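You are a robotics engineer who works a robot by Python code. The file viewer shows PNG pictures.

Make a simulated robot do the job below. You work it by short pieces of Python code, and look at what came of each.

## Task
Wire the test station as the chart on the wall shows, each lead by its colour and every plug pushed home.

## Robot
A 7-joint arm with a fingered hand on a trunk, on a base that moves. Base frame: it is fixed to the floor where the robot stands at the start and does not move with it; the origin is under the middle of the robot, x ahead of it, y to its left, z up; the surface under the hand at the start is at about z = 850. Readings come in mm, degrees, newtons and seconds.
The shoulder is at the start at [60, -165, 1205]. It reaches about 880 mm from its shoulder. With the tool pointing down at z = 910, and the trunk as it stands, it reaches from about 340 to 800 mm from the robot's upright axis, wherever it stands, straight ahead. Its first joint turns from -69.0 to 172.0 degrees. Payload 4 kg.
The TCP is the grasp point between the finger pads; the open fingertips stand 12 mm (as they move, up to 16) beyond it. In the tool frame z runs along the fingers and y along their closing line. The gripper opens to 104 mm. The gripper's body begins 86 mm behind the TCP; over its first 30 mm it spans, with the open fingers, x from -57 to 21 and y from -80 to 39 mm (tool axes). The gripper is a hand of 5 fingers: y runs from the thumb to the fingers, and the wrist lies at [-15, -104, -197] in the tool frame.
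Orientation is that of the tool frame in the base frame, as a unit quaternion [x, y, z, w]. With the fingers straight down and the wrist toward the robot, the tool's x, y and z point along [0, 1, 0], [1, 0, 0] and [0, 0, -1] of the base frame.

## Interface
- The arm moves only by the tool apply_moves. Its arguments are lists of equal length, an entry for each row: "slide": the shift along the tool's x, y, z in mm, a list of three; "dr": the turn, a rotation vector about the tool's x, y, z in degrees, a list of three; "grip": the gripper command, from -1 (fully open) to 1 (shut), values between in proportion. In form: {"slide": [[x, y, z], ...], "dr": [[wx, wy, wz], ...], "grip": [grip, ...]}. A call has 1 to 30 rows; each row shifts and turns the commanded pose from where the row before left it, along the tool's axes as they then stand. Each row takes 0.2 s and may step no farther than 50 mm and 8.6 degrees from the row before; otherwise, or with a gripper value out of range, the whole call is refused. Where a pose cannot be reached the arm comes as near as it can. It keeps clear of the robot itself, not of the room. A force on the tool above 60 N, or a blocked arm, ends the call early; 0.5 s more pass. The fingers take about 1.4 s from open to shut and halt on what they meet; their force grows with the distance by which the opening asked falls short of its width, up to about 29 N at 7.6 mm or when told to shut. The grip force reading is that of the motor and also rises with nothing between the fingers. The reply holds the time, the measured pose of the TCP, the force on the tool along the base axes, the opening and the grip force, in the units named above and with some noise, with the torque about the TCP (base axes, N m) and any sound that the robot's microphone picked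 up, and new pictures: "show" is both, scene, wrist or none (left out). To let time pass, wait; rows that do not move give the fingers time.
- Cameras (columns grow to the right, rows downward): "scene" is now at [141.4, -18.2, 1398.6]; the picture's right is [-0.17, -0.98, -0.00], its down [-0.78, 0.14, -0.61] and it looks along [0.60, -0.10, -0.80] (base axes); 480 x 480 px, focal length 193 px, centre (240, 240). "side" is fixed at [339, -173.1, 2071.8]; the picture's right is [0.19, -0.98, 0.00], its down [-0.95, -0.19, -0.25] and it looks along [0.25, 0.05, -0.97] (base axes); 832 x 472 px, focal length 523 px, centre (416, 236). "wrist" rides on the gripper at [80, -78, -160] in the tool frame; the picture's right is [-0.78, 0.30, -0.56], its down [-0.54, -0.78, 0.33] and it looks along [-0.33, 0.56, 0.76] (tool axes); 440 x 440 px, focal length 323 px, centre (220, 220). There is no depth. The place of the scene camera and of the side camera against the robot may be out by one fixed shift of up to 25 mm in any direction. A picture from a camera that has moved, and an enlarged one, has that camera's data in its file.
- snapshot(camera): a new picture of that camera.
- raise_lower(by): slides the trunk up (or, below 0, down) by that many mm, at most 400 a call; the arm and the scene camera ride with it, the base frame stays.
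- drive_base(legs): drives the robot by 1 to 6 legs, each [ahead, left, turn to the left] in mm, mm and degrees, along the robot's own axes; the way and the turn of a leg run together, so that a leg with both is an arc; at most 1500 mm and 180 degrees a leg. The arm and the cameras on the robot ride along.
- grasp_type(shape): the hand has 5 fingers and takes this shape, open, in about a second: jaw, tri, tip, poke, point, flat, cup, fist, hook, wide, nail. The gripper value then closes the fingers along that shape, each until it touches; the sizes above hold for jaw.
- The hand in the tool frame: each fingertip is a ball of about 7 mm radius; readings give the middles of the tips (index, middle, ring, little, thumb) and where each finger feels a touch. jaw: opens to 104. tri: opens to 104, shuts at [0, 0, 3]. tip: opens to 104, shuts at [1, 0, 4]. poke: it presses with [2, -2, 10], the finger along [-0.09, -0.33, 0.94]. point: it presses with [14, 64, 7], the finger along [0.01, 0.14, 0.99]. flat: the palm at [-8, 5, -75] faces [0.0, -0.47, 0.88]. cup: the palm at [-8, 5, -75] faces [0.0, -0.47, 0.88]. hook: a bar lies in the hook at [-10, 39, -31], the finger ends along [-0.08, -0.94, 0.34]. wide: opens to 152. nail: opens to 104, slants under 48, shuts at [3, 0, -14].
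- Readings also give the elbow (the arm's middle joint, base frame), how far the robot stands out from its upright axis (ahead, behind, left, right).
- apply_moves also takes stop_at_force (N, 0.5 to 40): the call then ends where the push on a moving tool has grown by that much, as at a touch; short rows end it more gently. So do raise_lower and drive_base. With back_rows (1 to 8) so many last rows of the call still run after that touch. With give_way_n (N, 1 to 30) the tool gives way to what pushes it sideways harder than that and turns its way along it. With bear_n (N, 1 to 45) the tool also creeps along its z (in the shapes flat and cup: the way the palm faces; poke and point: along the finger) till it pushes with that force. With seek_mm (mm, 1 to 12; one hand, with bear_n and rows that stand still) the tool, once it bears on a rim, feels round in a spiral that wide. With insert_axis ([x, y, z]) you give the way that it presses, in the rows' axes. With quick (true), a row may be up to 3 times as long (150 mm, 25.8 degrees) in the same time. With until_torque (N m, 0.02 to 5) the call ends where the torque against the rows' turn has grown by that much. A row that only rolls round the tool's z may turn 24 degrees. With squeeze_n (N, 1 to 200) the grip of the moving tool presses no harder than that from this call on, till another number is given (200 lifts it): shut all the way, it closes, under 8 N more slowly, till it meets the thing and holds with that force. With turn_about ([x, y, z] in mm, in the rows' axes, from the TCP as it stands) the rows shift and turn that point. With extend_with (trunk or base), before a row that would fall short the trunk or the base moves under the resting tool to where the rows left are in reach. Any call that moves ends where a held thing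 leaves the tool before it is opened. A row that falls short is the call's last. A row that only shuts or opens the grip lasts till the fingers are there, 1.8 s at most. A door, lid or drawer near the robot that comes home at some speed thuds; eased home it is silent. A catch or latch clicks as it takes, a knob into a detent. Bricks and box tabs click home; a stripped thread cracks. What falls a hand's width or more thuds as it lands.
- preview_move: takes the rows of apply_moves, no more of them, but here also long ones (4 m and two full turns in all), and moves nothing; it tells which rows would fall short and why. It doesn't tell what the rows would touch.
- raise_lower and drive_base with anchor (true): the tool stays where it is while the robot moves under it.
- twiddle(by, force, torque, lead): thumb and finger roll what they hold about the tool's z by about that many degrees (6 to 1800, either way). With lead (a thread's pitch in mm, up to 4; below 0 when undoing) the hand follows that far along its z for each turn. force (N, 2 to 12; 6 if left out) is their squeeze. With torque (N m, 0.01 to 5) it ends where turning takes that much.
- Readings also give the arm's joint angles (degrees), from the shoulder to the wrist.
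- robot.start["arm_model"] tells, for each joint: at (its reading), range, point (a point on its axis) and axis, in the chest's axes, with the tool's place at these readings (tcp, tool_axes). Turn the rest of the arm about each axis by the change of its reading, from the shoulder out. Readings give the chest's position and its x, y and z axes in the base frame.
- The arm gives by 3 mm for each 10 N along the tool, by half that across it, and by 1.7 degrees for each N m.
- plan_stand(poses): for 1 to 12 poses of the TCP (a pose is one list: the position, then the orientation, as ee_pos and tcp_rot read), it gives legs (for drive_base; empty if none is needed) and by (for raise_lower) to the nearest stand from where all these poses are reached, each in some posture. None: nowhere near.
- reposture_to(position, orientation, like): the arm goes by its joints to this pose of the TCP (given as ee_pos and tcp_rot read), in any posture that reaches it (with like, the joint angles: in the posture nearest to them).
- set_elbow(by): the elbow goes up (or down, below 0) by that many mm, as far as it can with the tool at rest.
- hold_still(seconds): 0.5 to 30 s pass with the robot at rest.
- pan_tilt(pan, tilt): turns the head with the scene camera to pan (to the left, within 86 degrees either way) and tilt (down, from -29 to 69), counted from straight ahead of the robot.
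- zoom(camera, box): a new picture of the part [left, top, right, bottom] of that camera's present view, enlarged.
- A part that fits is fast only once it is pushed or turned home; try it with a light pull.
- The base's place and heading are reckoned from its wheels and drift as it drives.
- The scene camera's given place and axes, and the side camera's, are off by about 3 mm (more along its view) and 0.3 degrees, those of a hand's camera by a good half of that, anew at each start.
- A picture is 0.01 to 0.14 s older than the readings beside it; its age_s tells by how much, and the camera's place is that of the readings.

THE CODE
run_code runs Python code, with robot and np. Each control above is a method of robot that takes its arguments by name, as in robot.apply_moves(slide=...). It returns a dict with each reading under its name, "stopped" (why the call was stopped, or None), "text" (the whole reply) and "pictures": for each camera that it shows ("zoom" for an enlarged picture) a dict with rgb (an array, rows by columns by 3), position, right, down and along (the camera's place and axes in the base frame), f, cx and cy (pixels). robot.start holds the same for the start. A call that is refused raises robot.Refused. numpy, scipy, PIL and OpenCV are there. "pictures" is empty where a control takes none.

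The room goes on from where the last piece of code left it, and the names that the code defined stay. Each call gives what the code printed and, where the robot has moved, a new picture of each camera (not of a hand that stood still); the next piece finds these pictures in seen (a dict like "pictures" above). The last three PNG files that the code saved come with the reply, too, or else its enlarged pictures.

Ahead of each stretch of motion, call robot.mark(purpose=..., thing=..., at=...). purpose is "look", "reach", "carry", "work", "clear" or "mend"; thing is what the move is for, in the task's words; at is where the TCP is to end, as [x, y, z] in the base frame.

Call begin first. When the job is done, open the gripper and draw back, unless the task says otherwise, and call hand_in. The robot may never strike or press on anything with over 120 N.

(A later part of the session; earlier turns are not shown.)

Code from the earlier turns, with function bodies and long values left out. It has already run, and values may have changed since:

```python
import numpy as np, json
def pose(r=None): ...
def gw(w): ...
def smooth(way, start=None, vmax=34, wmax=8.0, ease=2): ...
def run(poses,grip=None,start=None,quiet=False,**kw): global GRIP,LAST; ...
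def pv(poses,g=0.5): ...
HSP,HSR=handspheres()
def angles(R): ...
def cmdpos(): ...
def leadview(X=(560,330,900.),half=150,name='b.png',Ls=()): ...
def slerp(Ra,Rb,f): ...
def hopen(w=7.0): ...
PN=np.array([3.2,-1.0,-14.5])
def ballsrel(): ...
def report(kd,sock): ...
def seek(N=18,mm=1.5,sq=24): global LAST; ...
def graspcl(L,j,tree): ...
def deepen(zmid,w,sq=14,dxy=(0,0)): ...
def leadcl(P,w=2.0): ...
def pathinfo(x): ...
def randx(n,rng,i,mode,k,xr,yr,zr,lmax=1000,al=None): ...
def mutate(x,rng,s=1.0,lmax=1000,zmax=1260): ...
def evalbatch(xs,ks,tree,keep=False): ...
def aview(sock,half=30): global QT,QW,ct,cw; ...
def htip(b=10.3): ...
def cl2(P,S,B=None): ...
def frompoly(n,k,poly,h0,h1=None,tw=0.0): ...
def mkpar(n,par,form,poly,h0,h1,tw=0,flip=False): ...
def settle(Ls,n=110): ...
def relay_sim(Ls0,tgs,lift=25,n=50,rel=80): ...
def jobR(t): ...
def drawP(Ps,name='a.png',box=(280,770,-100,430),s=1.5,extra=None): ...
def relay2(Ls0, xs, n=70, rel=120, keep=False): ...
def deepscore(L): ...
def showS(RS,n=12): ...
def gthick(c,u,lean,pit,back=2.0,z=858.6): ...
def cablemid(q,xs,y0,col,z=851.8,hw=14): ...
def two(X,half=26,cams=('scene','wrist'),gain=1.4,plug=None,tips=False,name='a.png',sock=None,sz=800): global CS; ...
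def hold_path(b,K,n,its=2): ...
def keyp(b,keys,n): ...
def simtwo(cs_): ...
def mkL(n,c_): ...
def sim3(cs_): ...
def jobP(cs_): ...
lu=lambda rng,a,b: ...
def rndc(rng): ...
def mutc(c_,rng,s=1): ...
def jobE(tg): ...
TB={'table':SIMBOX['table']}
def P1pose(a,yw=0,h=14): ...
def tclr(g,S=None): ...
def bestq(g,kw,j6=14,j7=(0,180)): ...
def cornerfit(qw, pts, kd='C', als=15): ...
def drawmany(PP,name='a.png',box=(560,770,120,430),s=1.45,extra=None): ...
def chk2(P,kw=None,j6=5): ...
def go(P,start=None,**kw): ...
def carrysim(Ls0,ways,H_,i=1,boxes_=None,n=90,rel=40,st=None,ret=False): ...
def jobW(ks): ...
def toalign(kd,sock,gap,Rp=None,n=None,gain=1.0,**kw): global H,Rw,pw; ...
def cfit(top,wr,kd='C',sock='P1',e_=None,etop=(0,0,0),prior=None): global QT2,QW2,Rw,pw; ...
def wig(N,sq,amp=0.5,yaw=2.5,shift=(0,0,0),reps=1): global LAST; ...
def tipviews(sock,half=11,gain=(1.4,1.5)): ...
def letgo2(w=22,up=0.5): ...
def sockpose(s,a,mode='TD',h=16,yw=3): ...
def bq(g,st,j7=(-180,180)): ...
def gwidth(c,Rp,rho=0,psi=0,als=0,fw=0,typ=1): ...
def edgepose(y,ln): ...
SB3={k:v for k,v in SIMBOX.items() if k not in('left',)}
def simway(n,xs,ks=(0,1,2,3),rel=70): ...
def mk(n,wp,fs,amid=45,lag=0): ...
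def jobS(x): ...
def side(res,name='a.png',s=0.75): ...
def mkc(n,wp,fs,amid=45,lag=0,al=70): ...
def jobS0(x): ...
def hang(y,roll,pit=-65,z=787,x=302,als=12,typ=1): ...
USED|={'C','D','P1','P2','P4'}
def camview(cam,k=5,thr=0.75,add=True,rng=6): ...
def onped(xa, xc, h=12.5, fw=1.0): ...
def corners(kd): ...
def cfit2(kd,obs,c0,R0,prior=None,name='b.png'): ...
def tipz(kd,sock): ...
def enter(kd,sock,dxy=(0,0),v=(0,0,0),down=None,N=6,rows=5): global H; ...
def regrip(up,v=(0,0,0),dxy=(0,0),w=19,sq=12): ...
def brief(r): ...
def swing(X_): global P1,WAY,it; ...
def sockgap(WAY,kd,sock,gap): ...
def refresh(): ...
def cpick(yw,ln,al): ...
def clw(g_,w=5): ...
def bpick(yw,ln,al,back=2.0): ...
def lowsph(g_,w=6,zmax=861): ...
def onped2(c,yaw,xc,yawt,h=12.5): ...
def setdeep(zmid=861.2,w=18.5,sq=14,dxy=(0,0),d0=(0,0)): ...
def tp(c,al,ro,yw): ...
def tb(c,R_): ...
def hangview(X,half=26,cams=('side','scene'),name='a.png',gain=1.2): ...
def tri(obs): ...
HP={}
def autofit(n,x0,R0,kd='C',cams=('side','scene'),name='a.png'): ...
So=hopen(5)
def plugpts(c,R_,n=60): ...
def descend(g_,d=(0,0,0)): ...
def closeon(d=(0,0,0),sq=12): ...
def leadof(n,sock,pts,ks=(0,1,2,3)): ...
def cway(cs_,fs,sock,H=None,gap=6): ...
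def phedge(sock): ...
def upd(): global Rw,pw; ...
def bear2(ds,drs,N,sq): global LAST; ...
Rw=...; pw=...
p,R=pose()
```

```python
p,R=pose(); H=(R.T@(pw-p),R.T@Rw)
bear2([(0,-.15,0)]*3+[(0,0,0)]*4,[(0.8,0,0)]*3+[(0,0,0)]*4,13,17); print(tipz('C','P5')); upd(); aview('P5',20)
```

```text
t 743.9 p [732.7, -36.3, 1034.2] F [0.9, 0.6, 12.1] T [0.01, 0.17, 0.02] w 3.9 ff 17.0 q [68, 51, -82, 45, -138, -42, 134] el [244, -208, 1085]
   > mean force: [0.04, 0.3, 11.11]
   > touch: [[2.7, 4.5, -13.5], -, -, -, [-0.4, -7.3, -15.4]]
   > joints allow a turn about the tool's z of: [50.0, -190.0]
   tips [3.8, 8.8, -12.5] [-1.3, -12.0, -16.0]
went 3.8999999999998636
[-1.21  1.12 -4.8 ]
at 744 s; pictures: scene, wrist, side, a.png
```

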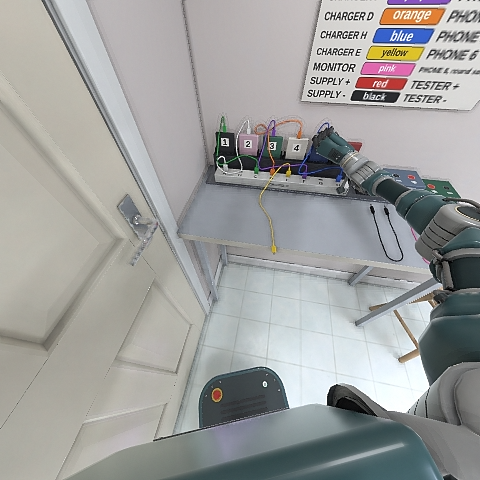

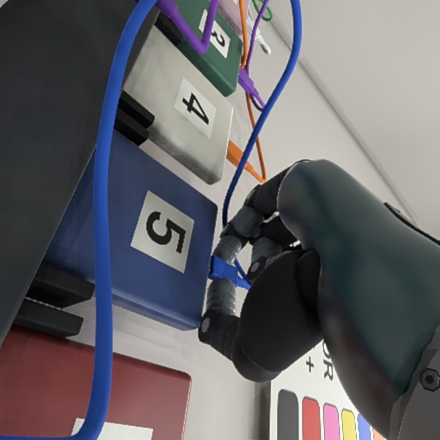

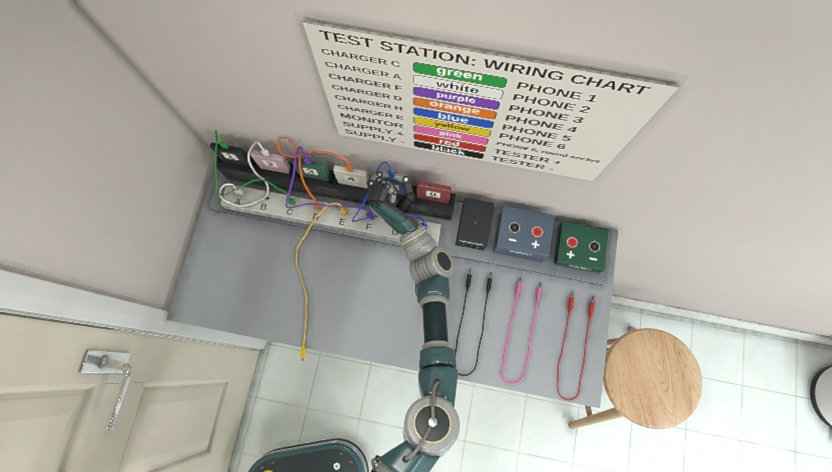

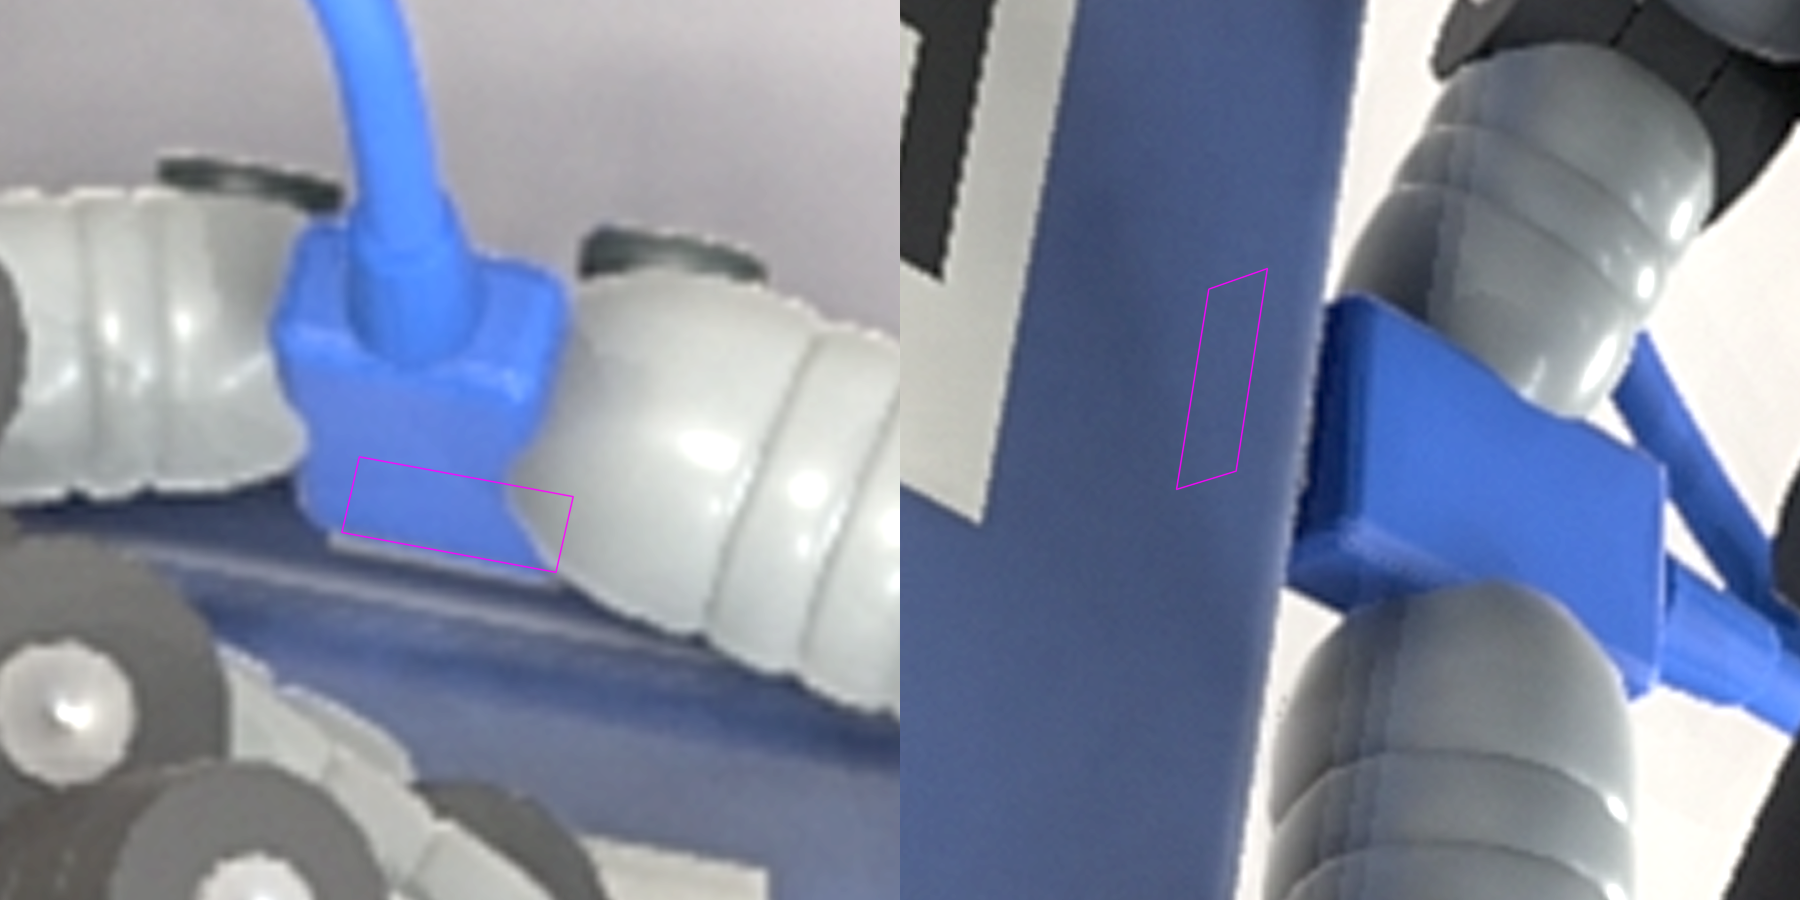

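```python
cfit(dict(rlb=(305,230),rrb=(566,280),rrf=(540,398),rlf=(277,342),flf=(310,520),frf=(556,574)),dict(flf=(470,300),frf=(447,520),rlf=(758,468)),'C','P5')
```

```text
fit [ 1.   -0.14  3.09 -3.85  0.79 -1.81] res [ 4.2 -4.4 -0.4 -3.1 -3.5  0.4  1.7  0.9  1.1  0.3  0.1  0.1 -0.3 -3.3  0.  -0.2  6.9 -0.1]
tip-sock [-0.44 -0.17 -1.73] tilt [-1.03  0.09 -2.33] in tool [  0.27   0.79 -13.26]
at 744 s; pictures: a.png
```

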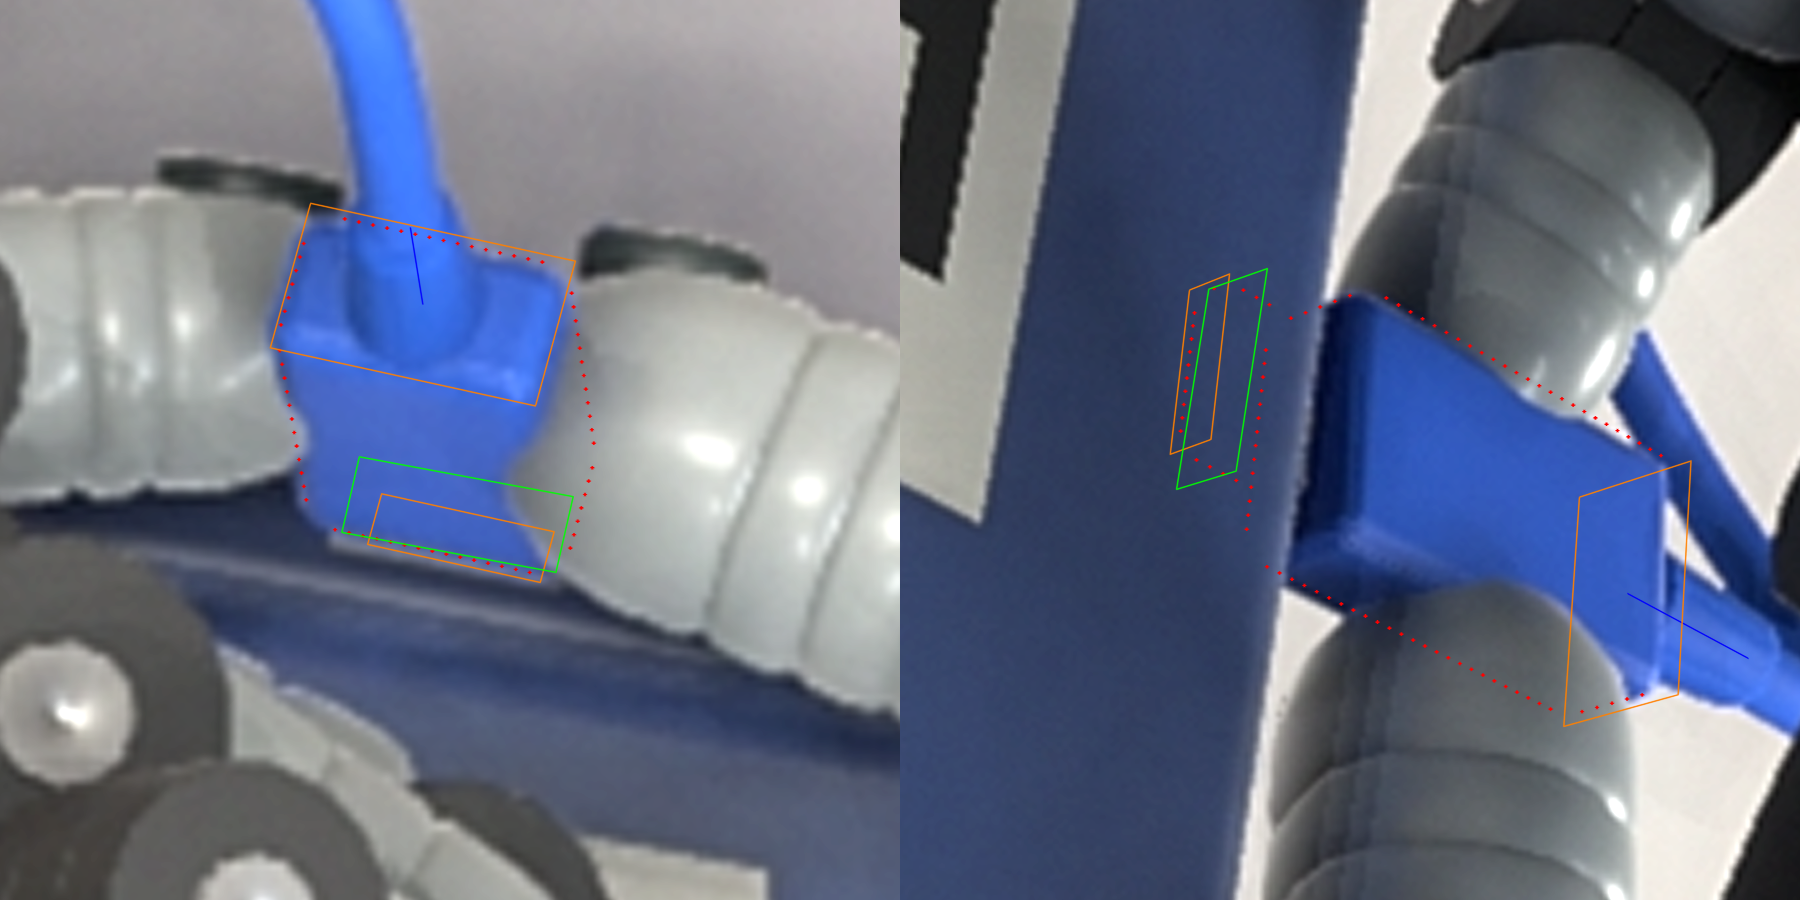

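```python
p,R=pose(); H=(R.T@(pw-p),R.T@Rw)
bear2([(-.1,-.15,0)]*3+[(0,0,0)]*4,[(0.7,0,1.4)]*3+[(0,0,0)]*4,13,18); print(tipz('C','P5')); upd(); aview('P5',20)
```

```text
t 745.5 p [732.3, -35.2, 1030.9] F [-1.7, -0.5, 12.0] T [-0.02, 0.21, -0.05] w 3.8 ff 18.1 q [69, 48, -84, 37, -140, -50, 140] el [252, -194, 1081]
   > mean force: [-0.82, 0.81, 11.2]
   > touch: [[3.4, 5.9, -13.3], -, -, -, [-1.4, -6.4, -14.4]]
   > joints allow a turn about the tool's z of: [30.0, -180.0]
   > heard: snap
   tips [5.0, 9.1, -11.8] [-2.6, -11.7, -16.0]
went 3.2999999999999545
[-0.82  0.89 -5.04]
at 746 s; pictures: scene, wrist, side, a.png
```

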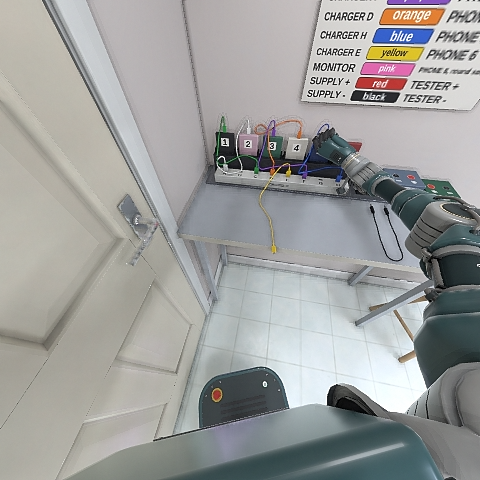

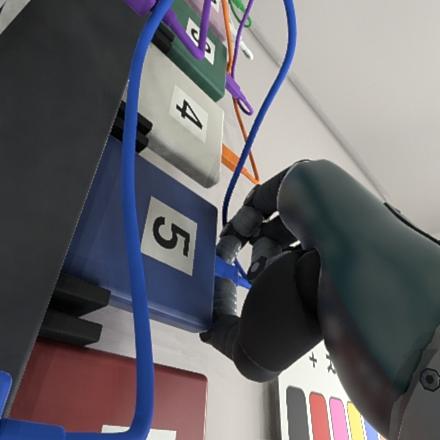

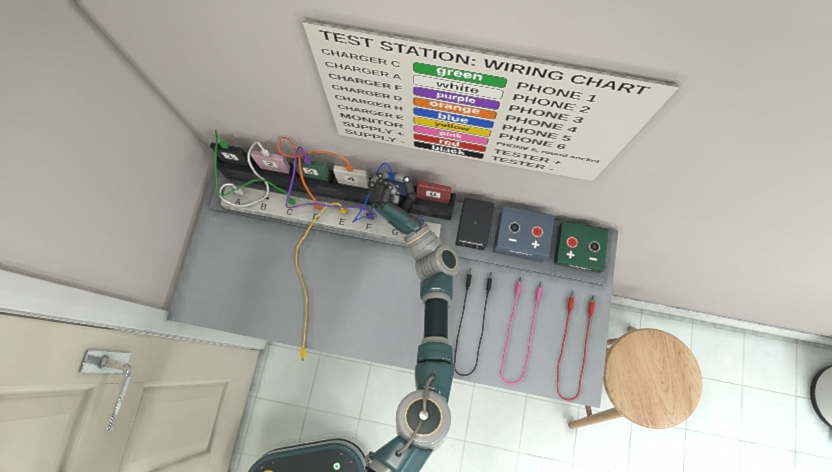

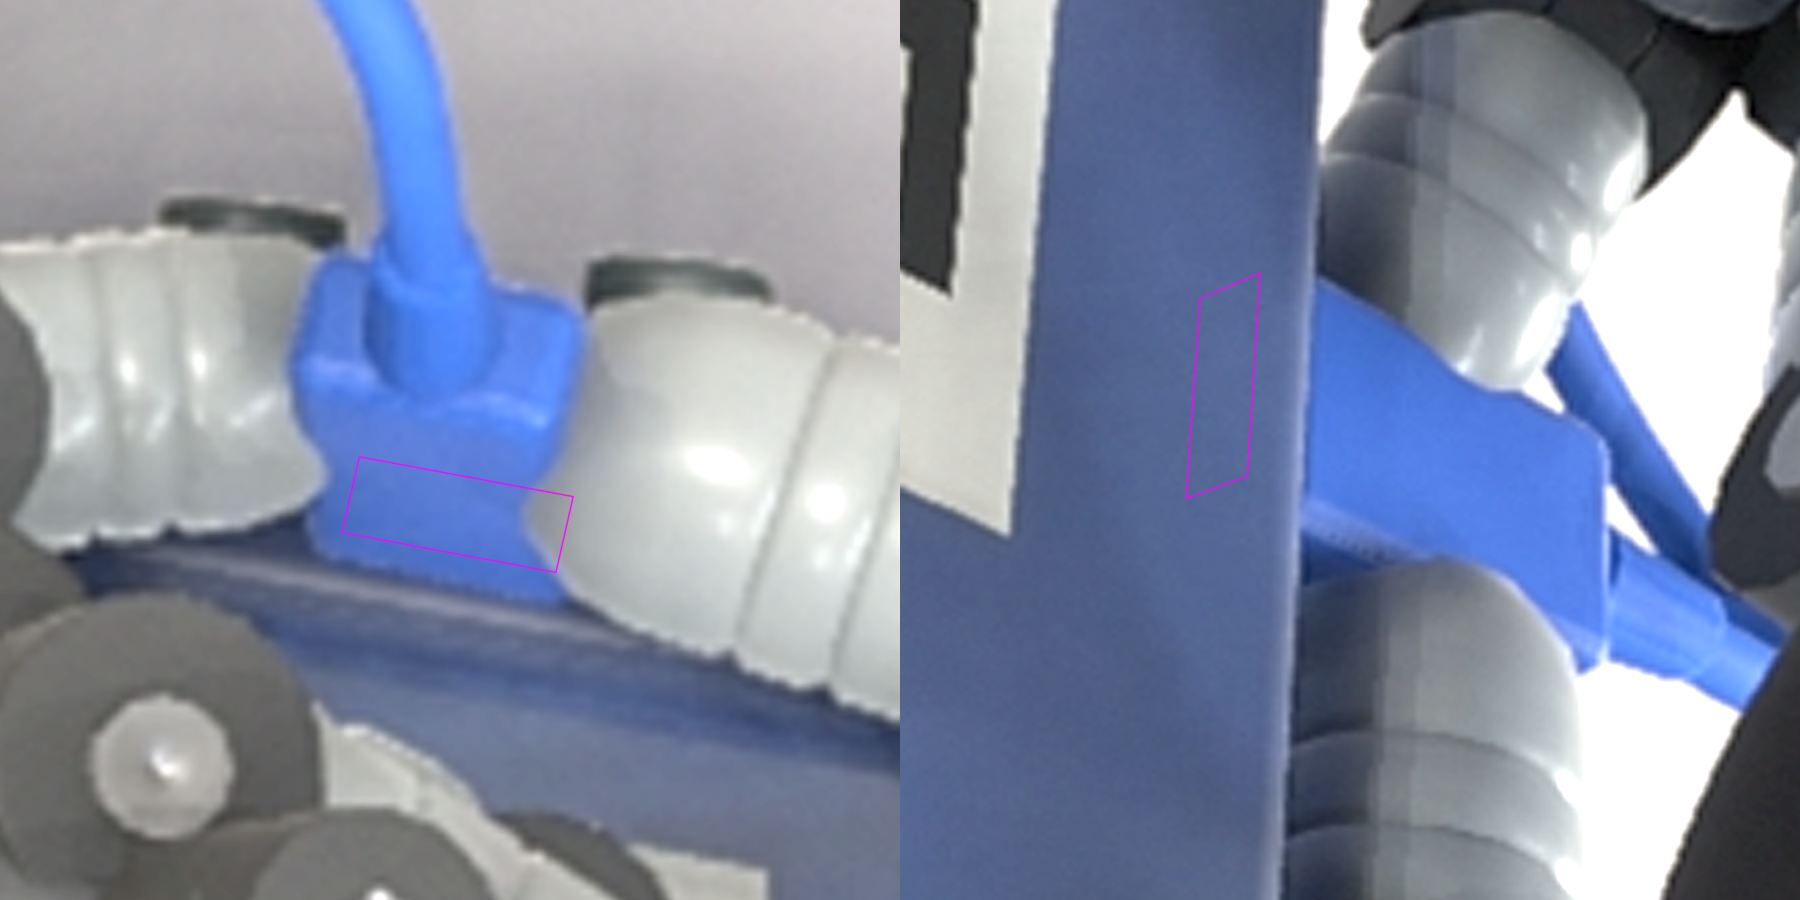

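```python
USED.add('P5') if isinstance(USED,set) else USED.append('P5')
HP['yellow']=autofit('yellow',*HP['yellow'],name='a.png')
res=[]
for rho in (-20,-15,-10,-5,0):
  for psi in (-12,-6,0,6):
    for als in (-15,-8,0,8):
      for fw in (-3,-2):
        g=gwidth(*HP['yellow'],rho,psi,als,fw,1); res.append((tclr(g,hopen(6)),rho,psi,als,fw,np.round(angles(g[1]))))
res.sort(key=lambda r:-r[0])
for r_ in res[:40]: print(r_)
print(So[:18]-HSP[:18]); print(np.c_[HSP,HSR][:24])
```

```text
yellow [327.87  93.46 852.37] [-170.   -5.   33.] 0.9
(1.8, -20, -6, -15, -2, array([  67., -111.,  -18.]))
(1.8, -20, -6, -8, -2, array([  73., -119.,  -27.]))
(1.8, -15, 0, -15, -2, array([  65., -124.,  -25.]))
(1.6, -15, -6, -15, -2, array([  64., -121.,  -28.]))
(1.5, -10, 6, -15, -2, array([  63., -137.,  -32.]))
(1.4, -15, -6, -8, -2, array([  69., -130.,  -39.]))
(1.3, -15, 0, -8, -3, array([  70., -136.,  -38.]))
(1.3, -15, 0, -8, -2, array([  70., -136.,  -38.]))
(1.2, -20, -6, 0, -2, array([  79., -140.,  -50.]))
(1.2, -15, 0, -15, -3, array([  65., -124.,  -25.]))
(1.0, -20, 0, 0, -2, array([  79., -148.,  -51.]))
(0.9, -10, 6, -15, -3, array([  63., -137.,  -32.]))
(0.8, -20, -6, -15, -3, array([  67., -111.,  -18.]))
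(0.8, -20, -6, -8, -3, array([  73., -119.,  -27.]))
(0.8, -20, 0, -8, -2, array([  74., -123.,  -26.]))
(0.8, -15, 6, -8, -2, array([  71., -141.,  -37.]))
(0.7, -20, -6, 8, -2, array([ 81., 175., -95.]))
(0.6, -20, 0, -15, -2, array([  68., -114.,  -15.]))
(0.6, -15, -6, -15, -3, array([  64., -121.,  -28.]))
(0.6, -15, 6, -15, -2, array([  66., -128.,  -23.]))
(0.4, -15, -6, -8, -3, array([  69., -130.,  -39.]))
(0.3, -20, 0, 0, -3, array([  79., -148.,  -51.]))
(0.3, -15, -6, 0, -2, array([  74., -150.,  -59.]))
(0.3, -15, 6, -8, -3, array([  71., -141.,  -37.]))
(0.3, -10, -6, -15, -3, array([  61., -129.,  -35.]))
(0.3, -10, -6, -15, -2, array([  61., -129.,  -35.]))
(0.2, -20, -6, 0, -3, array([  79., -140.,  -50.]))
(0.2, -20, 0, 8, -3, array([ 80., 168., -96.]))
(0.2, -15, 6, -15, -3, array([  66., -128.,  -23.]))
(0.2, -10, 0, -15, -2, array([  62., -133.,  -33.]))
(0.1, -20, 0, -8, -3, array([  74., -123.,  -26.]))
(0.1, -20, 0, 8, -2, array([ 80., 168., -96.]))
(-0.0, -10, 0, -15, -3, array([  62., -133.,  -33.]))
(-0.1, -20, 0, -15, -3, array([  68., -114.,  -15.]))
(-0.2, -15, -6, 0, -3, array([  74., -150.,  -59.]))
(-0.3, -20, -6, 8, -3, array([ 81., 175., -95.]))
(-0.4, -20, 6, 0, -2, array([  79., -156.,  -53.]))
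(-0.5, -15, 0, 0, -3, array([  75., -157.,  -61.]))
(-0.6, -20, 6, -8, -2, array([  74., -128.,  -24.]))
(-0.6, -20, 6, 8, -2, array([ 79., 162., -97.]))
[[ 0.   5.   0. ]
 [ 0.   5.   0. ]
 [ 0.   5.   0. ]
 [ 0.   5.   0. ]
 [ 0.   4.   0. ]
 [ 0.   3.   0. ]
 [ 0.   3.   0. ]
 [ 0.   1.5  0. ]
 [ 0.   0.   0. ]
 [ 0.  -5.   0. ]
 [ 0.  -5.   0. ]
 [ 0.  -5.   0. ]
 [ 0.  -5.   0. ]
 [ 0.  -4.   0. ]
 [ 0.  -3.   0. ]
 [ 0.  -3.   0. ]
 [ 0.  -1.5  0. ]
 [ 0.   0.   0. ]]
[[  3.    13.   -13.     7.  ]
 [  3.    22.   -14.5    7.5 ]
 [  3.    31.   -16.     8.  ]
 [  3.    31.   -16.     8.  ]
 [  3.    37.5  -27.     8.75]
 [  3.    44.   -38.     9.5 ]
 [  3.    44.   -38.     9.5 ]
 [  3.5   33.   -56.5    9.75]
 [  4.    22.   -75.    10.  ]
 [  3.   -14.   -14.     7.5 ]
 [  2.5  -26.5  -16.     8.5 ]
 [  2.   -39.   -18.     9.5 ]
 [  2.   -39.   -18.     9.5 ]
 [  3.   -40.5  -34.    10.75]
 [  4.   -42.   -50.    12.  ]
 [  4.   -42.   -50.    14.  ]
 [  5.   -37.   -70.    17.  ]
 [  6.   -32.   -90.    20.  ]
 [ -9.     3.   -30.     8.  ]
 [-10.5   17.5  -29.     8.75]
 [-12.    32.   -28.     9.5 ]
 [-26.     0.   -38.     8.  ]
 [-28.5   11.5  -36.     8.75]
 [-31.    23.   -34.     9.5 ]]
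at 746 s; pictures: a.png
```

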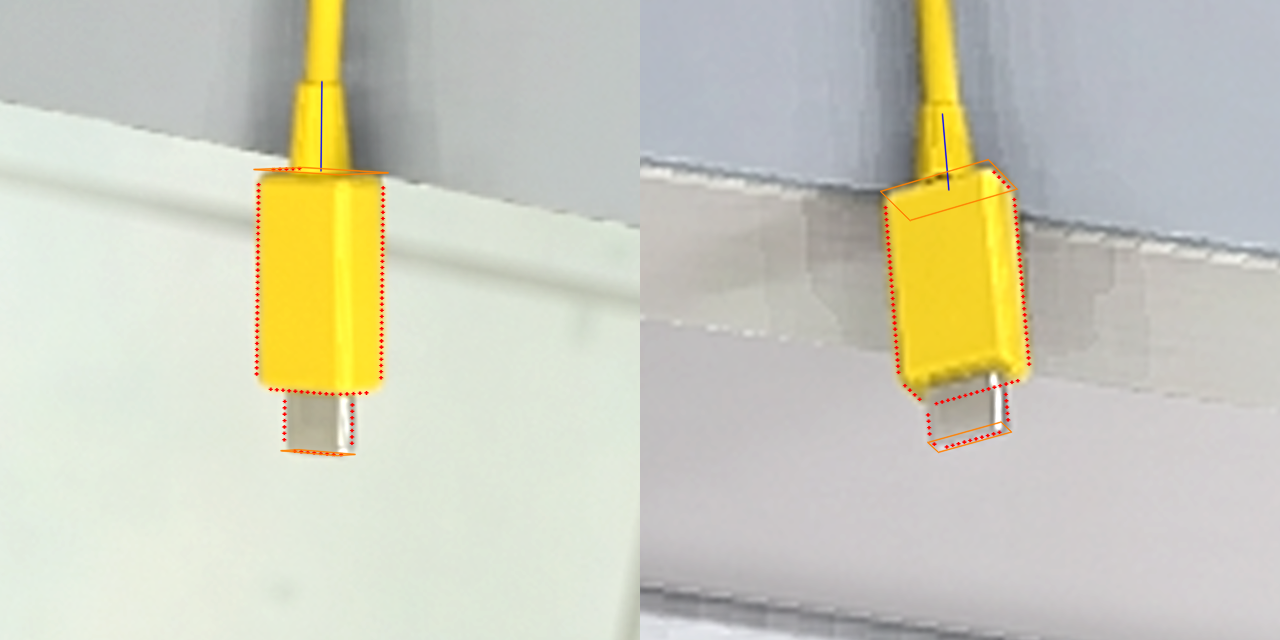

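```python
gG=gwidth(*HP['yellow'],-17,-2,-6,-2,1); zt=gG[1][:,2]; print(gG[0],angles(gG[1]),cl2([gG],So,TB))
robot.mark(purpose='clear',thing='blue lead, small plug',at=(pose()[0]+[-70,0,15]).tolist())
letgo2(20); leadview((690,-20,1000),120)
```

```text
[336.21  92.5  839.17] (np.float64(72.89391188186596), np.float64(-133.85059842992672), np.float64(-38.408391993048376)) {'table': (1.9, 0, [3, -19, -14])}
unloaded [-1.0, 0.0, 5.4]
t 748.6 p [733.3, -36.1, 1032.8] F [-0.1, 0.0, 2.3] T [-0.11, 0.04, -0.01] w 22.8 ff 0.0 q [69, 50, -84, 40, -140, -48, 140] el [247, -198, 1085]
   > mean force: [-0.41, -0.23, 2.7]
   > touch: [-, -, -, -, [6.4, -40.2, -20.9]]
   > joints allow a turn about the tool's z of: [40.0, -180.0]
   tips [2.8, 18.4, -13.3] [1.8, -19.6, -15.2]
at 749 s; pictures: scene, wrist, side, b.png
```

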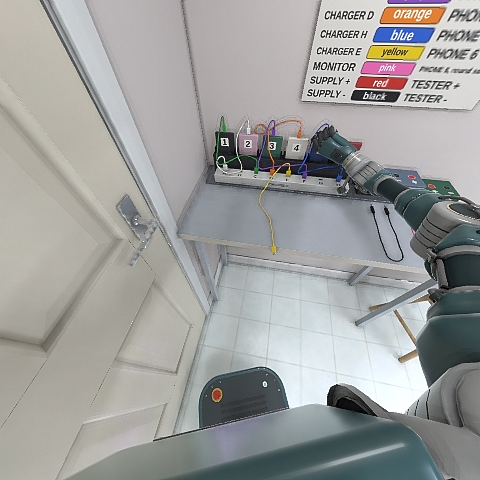

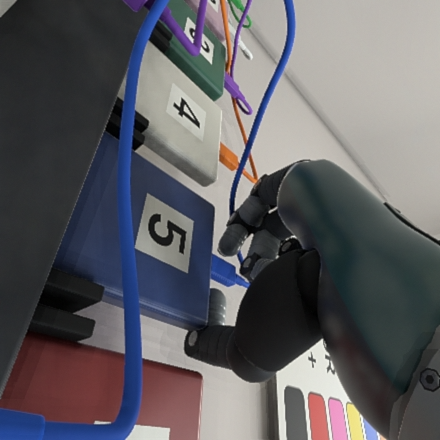

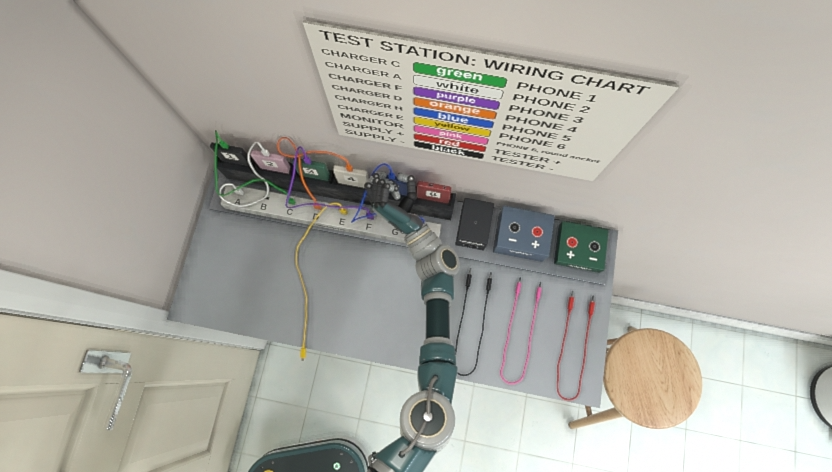

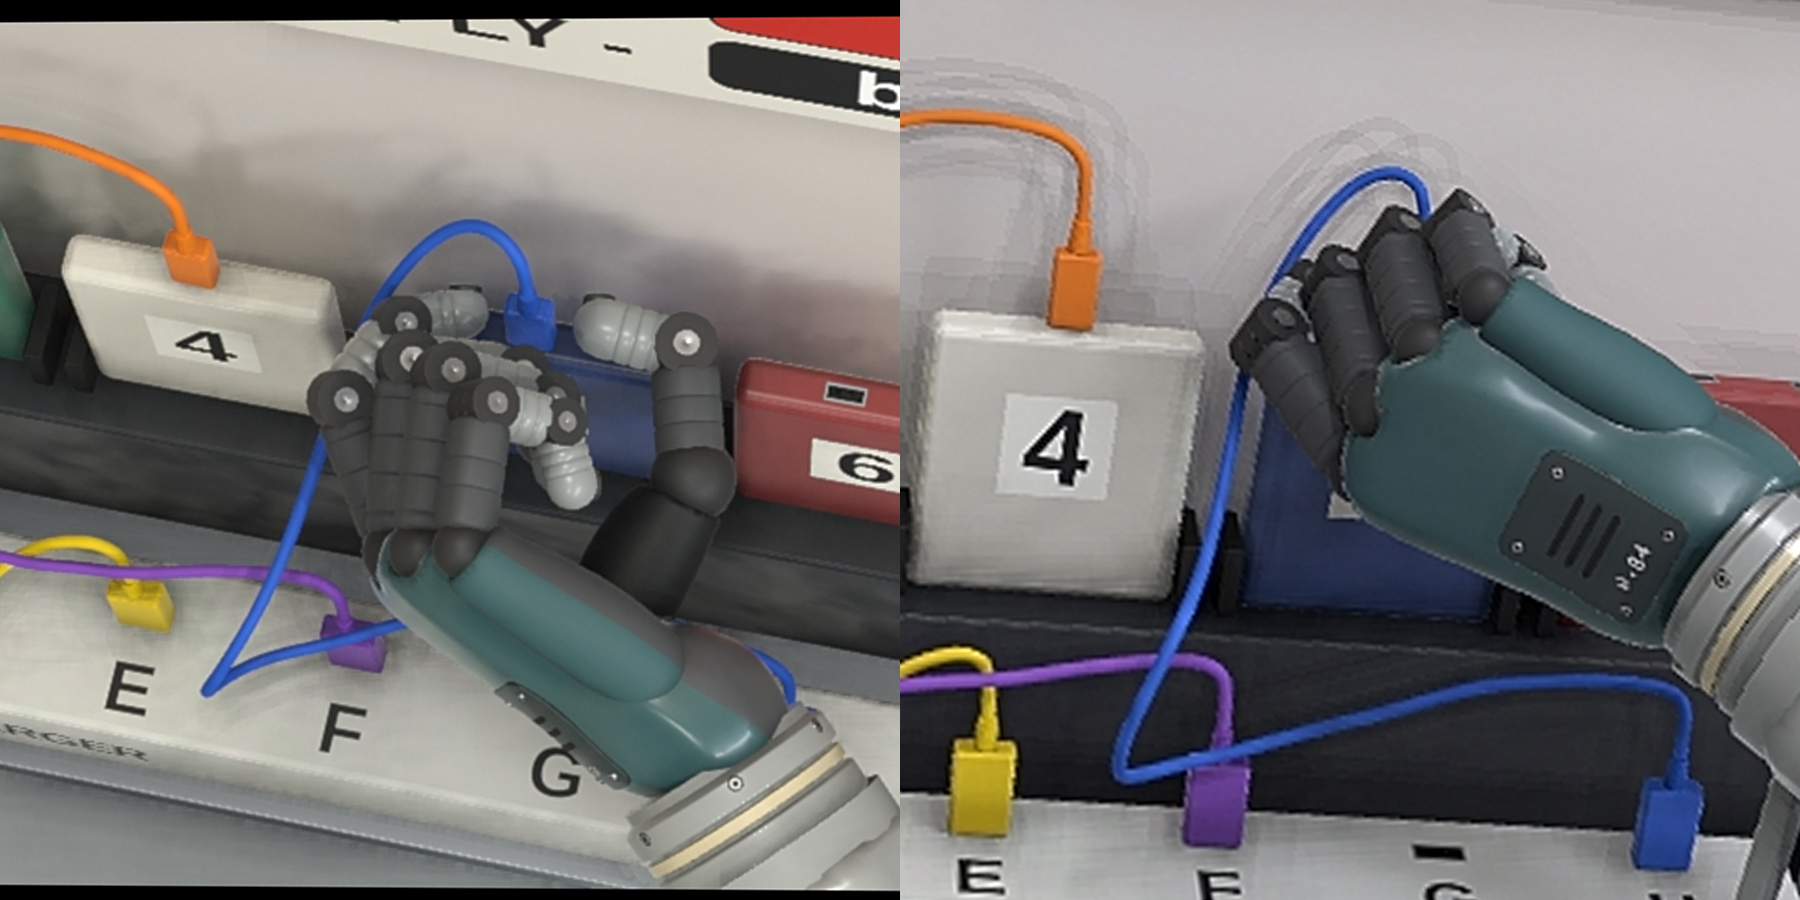

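```python
p,R=pose(); pc=cmdpos(); pre=(gG[0]-zt*22+[-2,0,0],gG[1])
way=[(pc+[-3,0,8],R),(pc+[-35,-4,18],slerp(R,gG[1],.03)),(pc+[-100,0,26],slerp(R,gG[1],.14)),(np.array([450,50,1010.]),slerp(R,gG[1],.55)),(gG[0]-zt*80,slerp(R,gG[1],.93)),pre]
P=smooth(way,start=(pc,R)); print(len(P),cl2(P[1:],So,SB3),cl2(P,So,TB),chk2(P[::2]),pv(P))
if pv(P).startswith('every'):
    robot.mark(purpose='reach',thing='yellow lead, small plug',at=gG[0].tolist())
    run(P,start=(pc,R),grip=gw(22))
    two(HP['yellow'][0],26,cams=('side','wrist'),plug=('C',)+HP['yellow'],tips=True)
```

```text
19 {'ph5': (14.9, 0, [2, -44, -18]), 'ph6': (13.6, 0, [2, -44, -18])} {} [-99, 65, 54, 38, 27, 20, 15, 13, 20, 24] every row is in reach
t 752.9 p [329.4, 94.7, 860.9] F [0.0, -0.5, -0.2] T [0.01, 0.0, -0.01] w 23.1 ff 0.1 q [76, 65, -91, 119, -104, 54, 157] el [210, -272, 1129]
   > joints allow a turn about the tool's z of: [10.0, -340.0]
   tips [2.9, 18.4, -14.1] [3.2, -18.9, -15.8]
   err [ 0.26 -1.82  0.7 ] [ 0.19 -0.07  0.27]
at 753 s; pictures: scene, wrist, side, a.png
```

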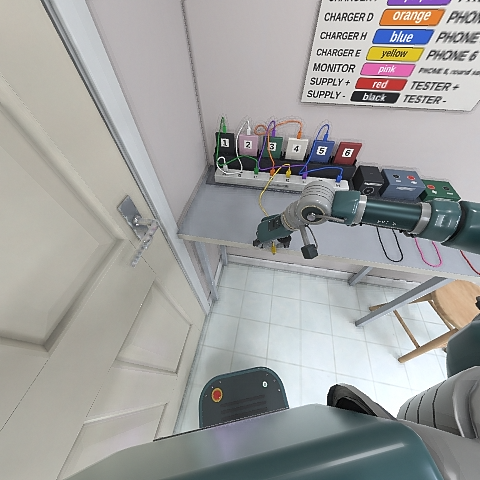

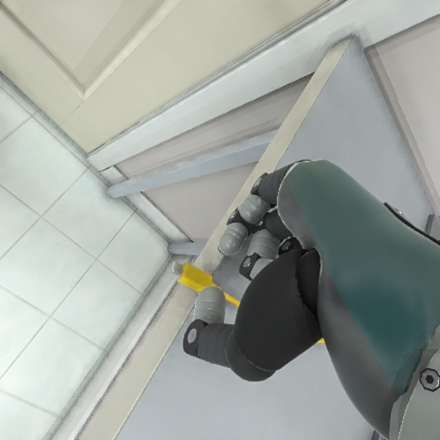

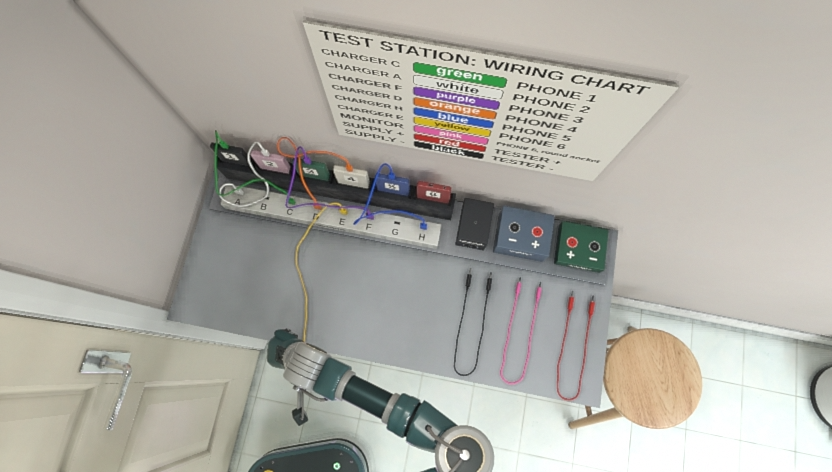

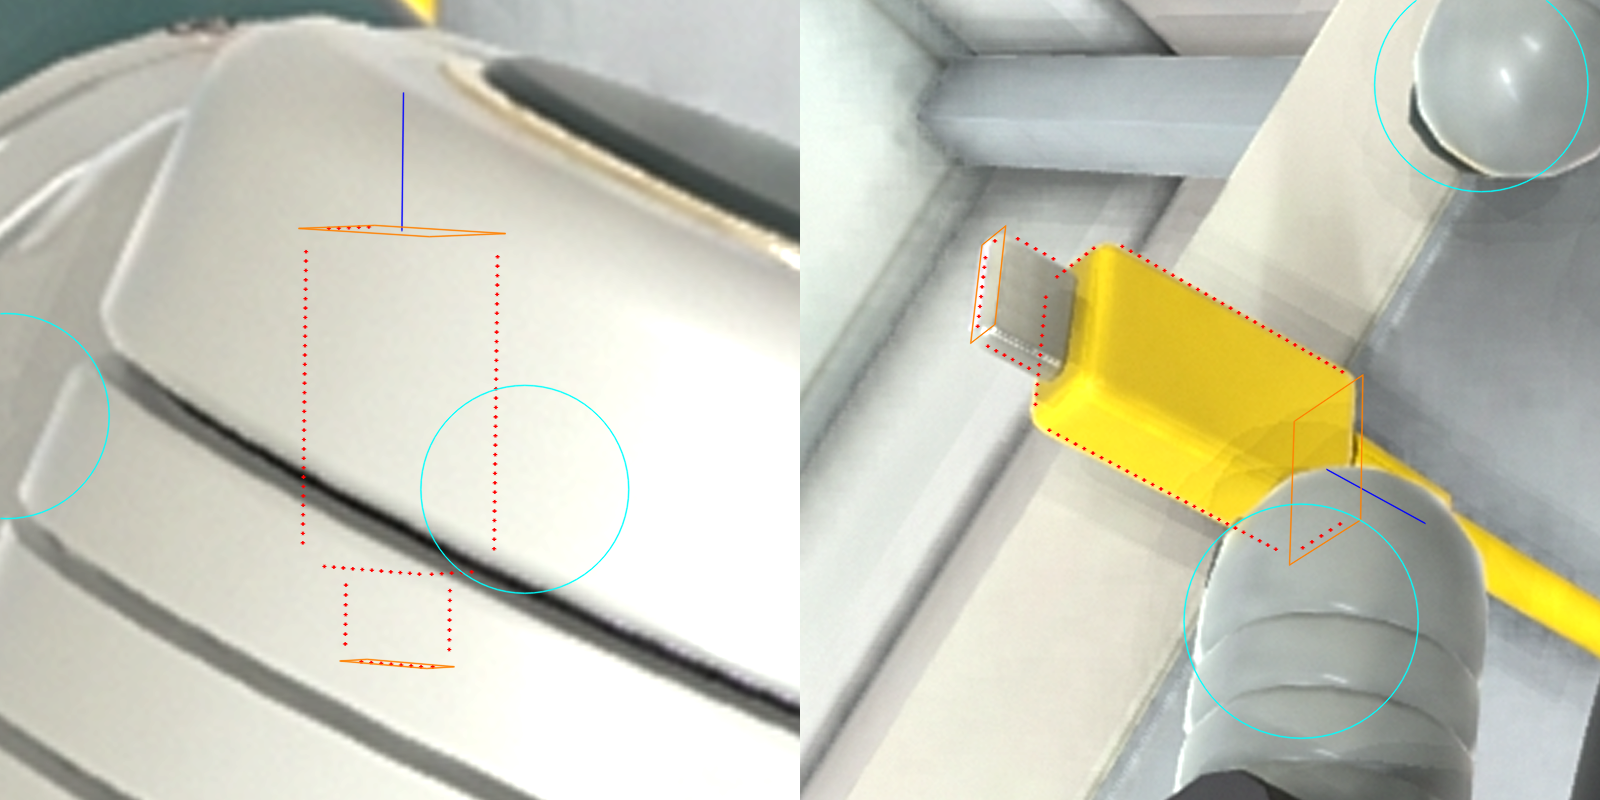

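```python
refresh(); descend(gG,d=(-0.6,0,0.3))
two(HP['yellow'][0],26,cams=('scene','wrist'),plug=('C',)+HP['yellow'],tips=True)
pw,Rw=HP['yellow']; print(ballsrel(), Rw.T@(pose()[0]+pose()[1]@PN-pw))
```

```text
pose moved [ 1.8  3.6 -0. ]
t 754.4 p [334.2, 91.8, 840.0] F [-0.1, -0.6, -0.8] T [0.02, 0.01, 0.03] w 23.1 ff 0.0 q [73, 64, -92, 118, -106, 51, 157] el [210, -267, 1119]
   > joints allow a turn about the tool's z of: [10.0, -340.0]
   tips [2.9, 18.4, -14.1] [3.2, -18.9, -15.8]
   err [-0.4   0.17  0.94] [ 0.11  0.21 -0.23]
[[ -1.97 -17.32   7.2 ]
 [  1.55  17.99  -4.45]] [-0.04  0.86  0.68]
at 754 s; pictures: scene, wrist, side, a.png
```

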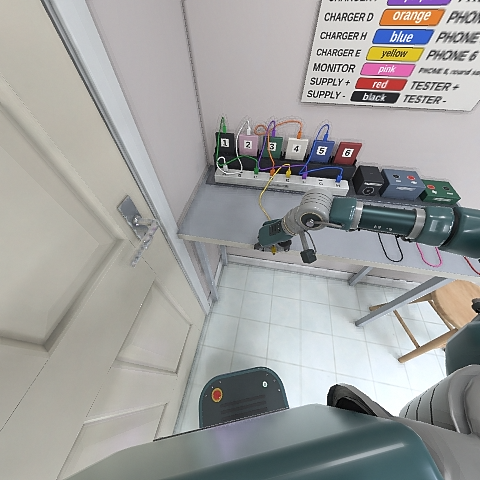

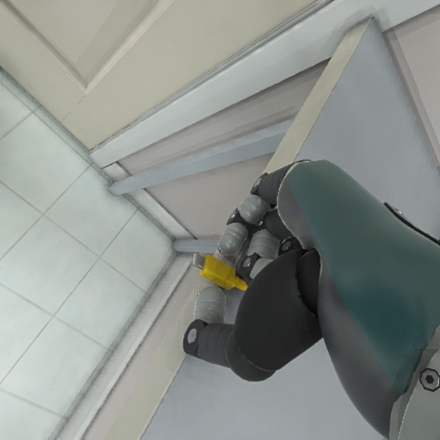

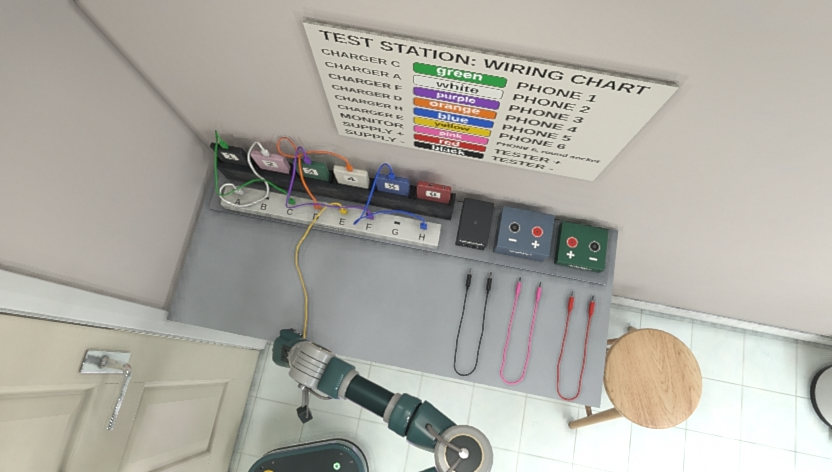

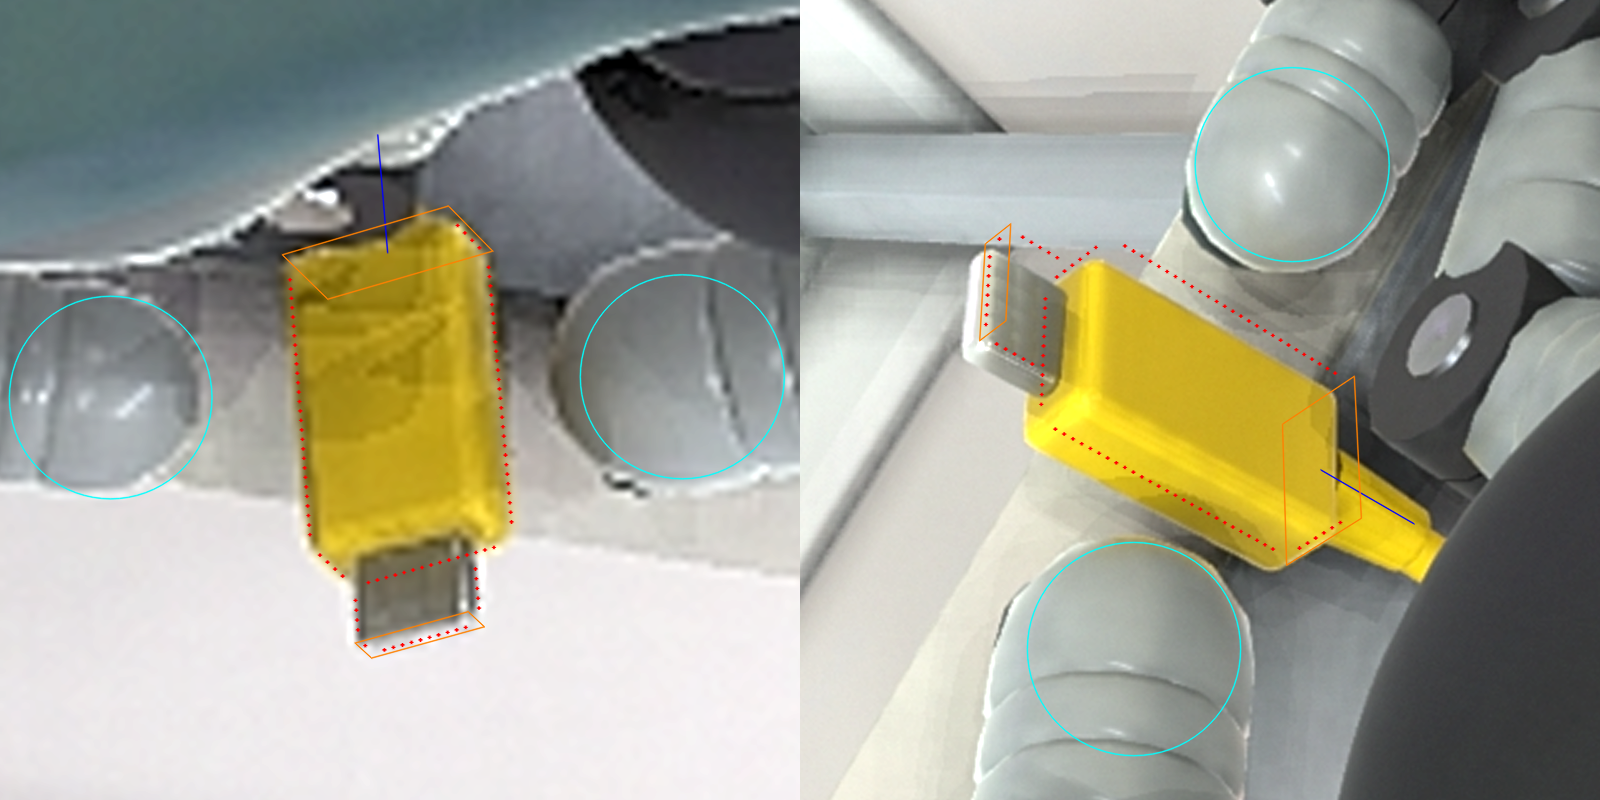

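```python
print(tclr((pose()[0]+Rw@np.array([-1.6,-0.3,-0.5]),pose()[1])))
closeon(Rw@np.array([-1.6,-0.3,-0.5]),sq=12)
two(pw,26,cams=('scene','wrist'),plug=('C',pw,Rw),tips=True)
```

```text
2.5
t 757.1 p [335.3, 90.9, 840.2] F [-0.1, -0.2, -0.1] T [0.03, 0.03, 0.0] w 7.0 ff 12.4 q [73, 64, -92, 117, -106, 51, 156] el [207, -266, 1122]
   > mean force: [0.0, 0.04, -0.07]
   > touch: [[3.3, 6.0, -14.1], -, -, -, [3.5, -6.7, -14.8]]
   > joints allow a turn about the tool's z of: [10.0, -340.0]
   tips [2.7, 9.4, -15.0] [2.9, -12.7, -16.9]
at 757 s; pictures: scene, wrist, side, a.png
```

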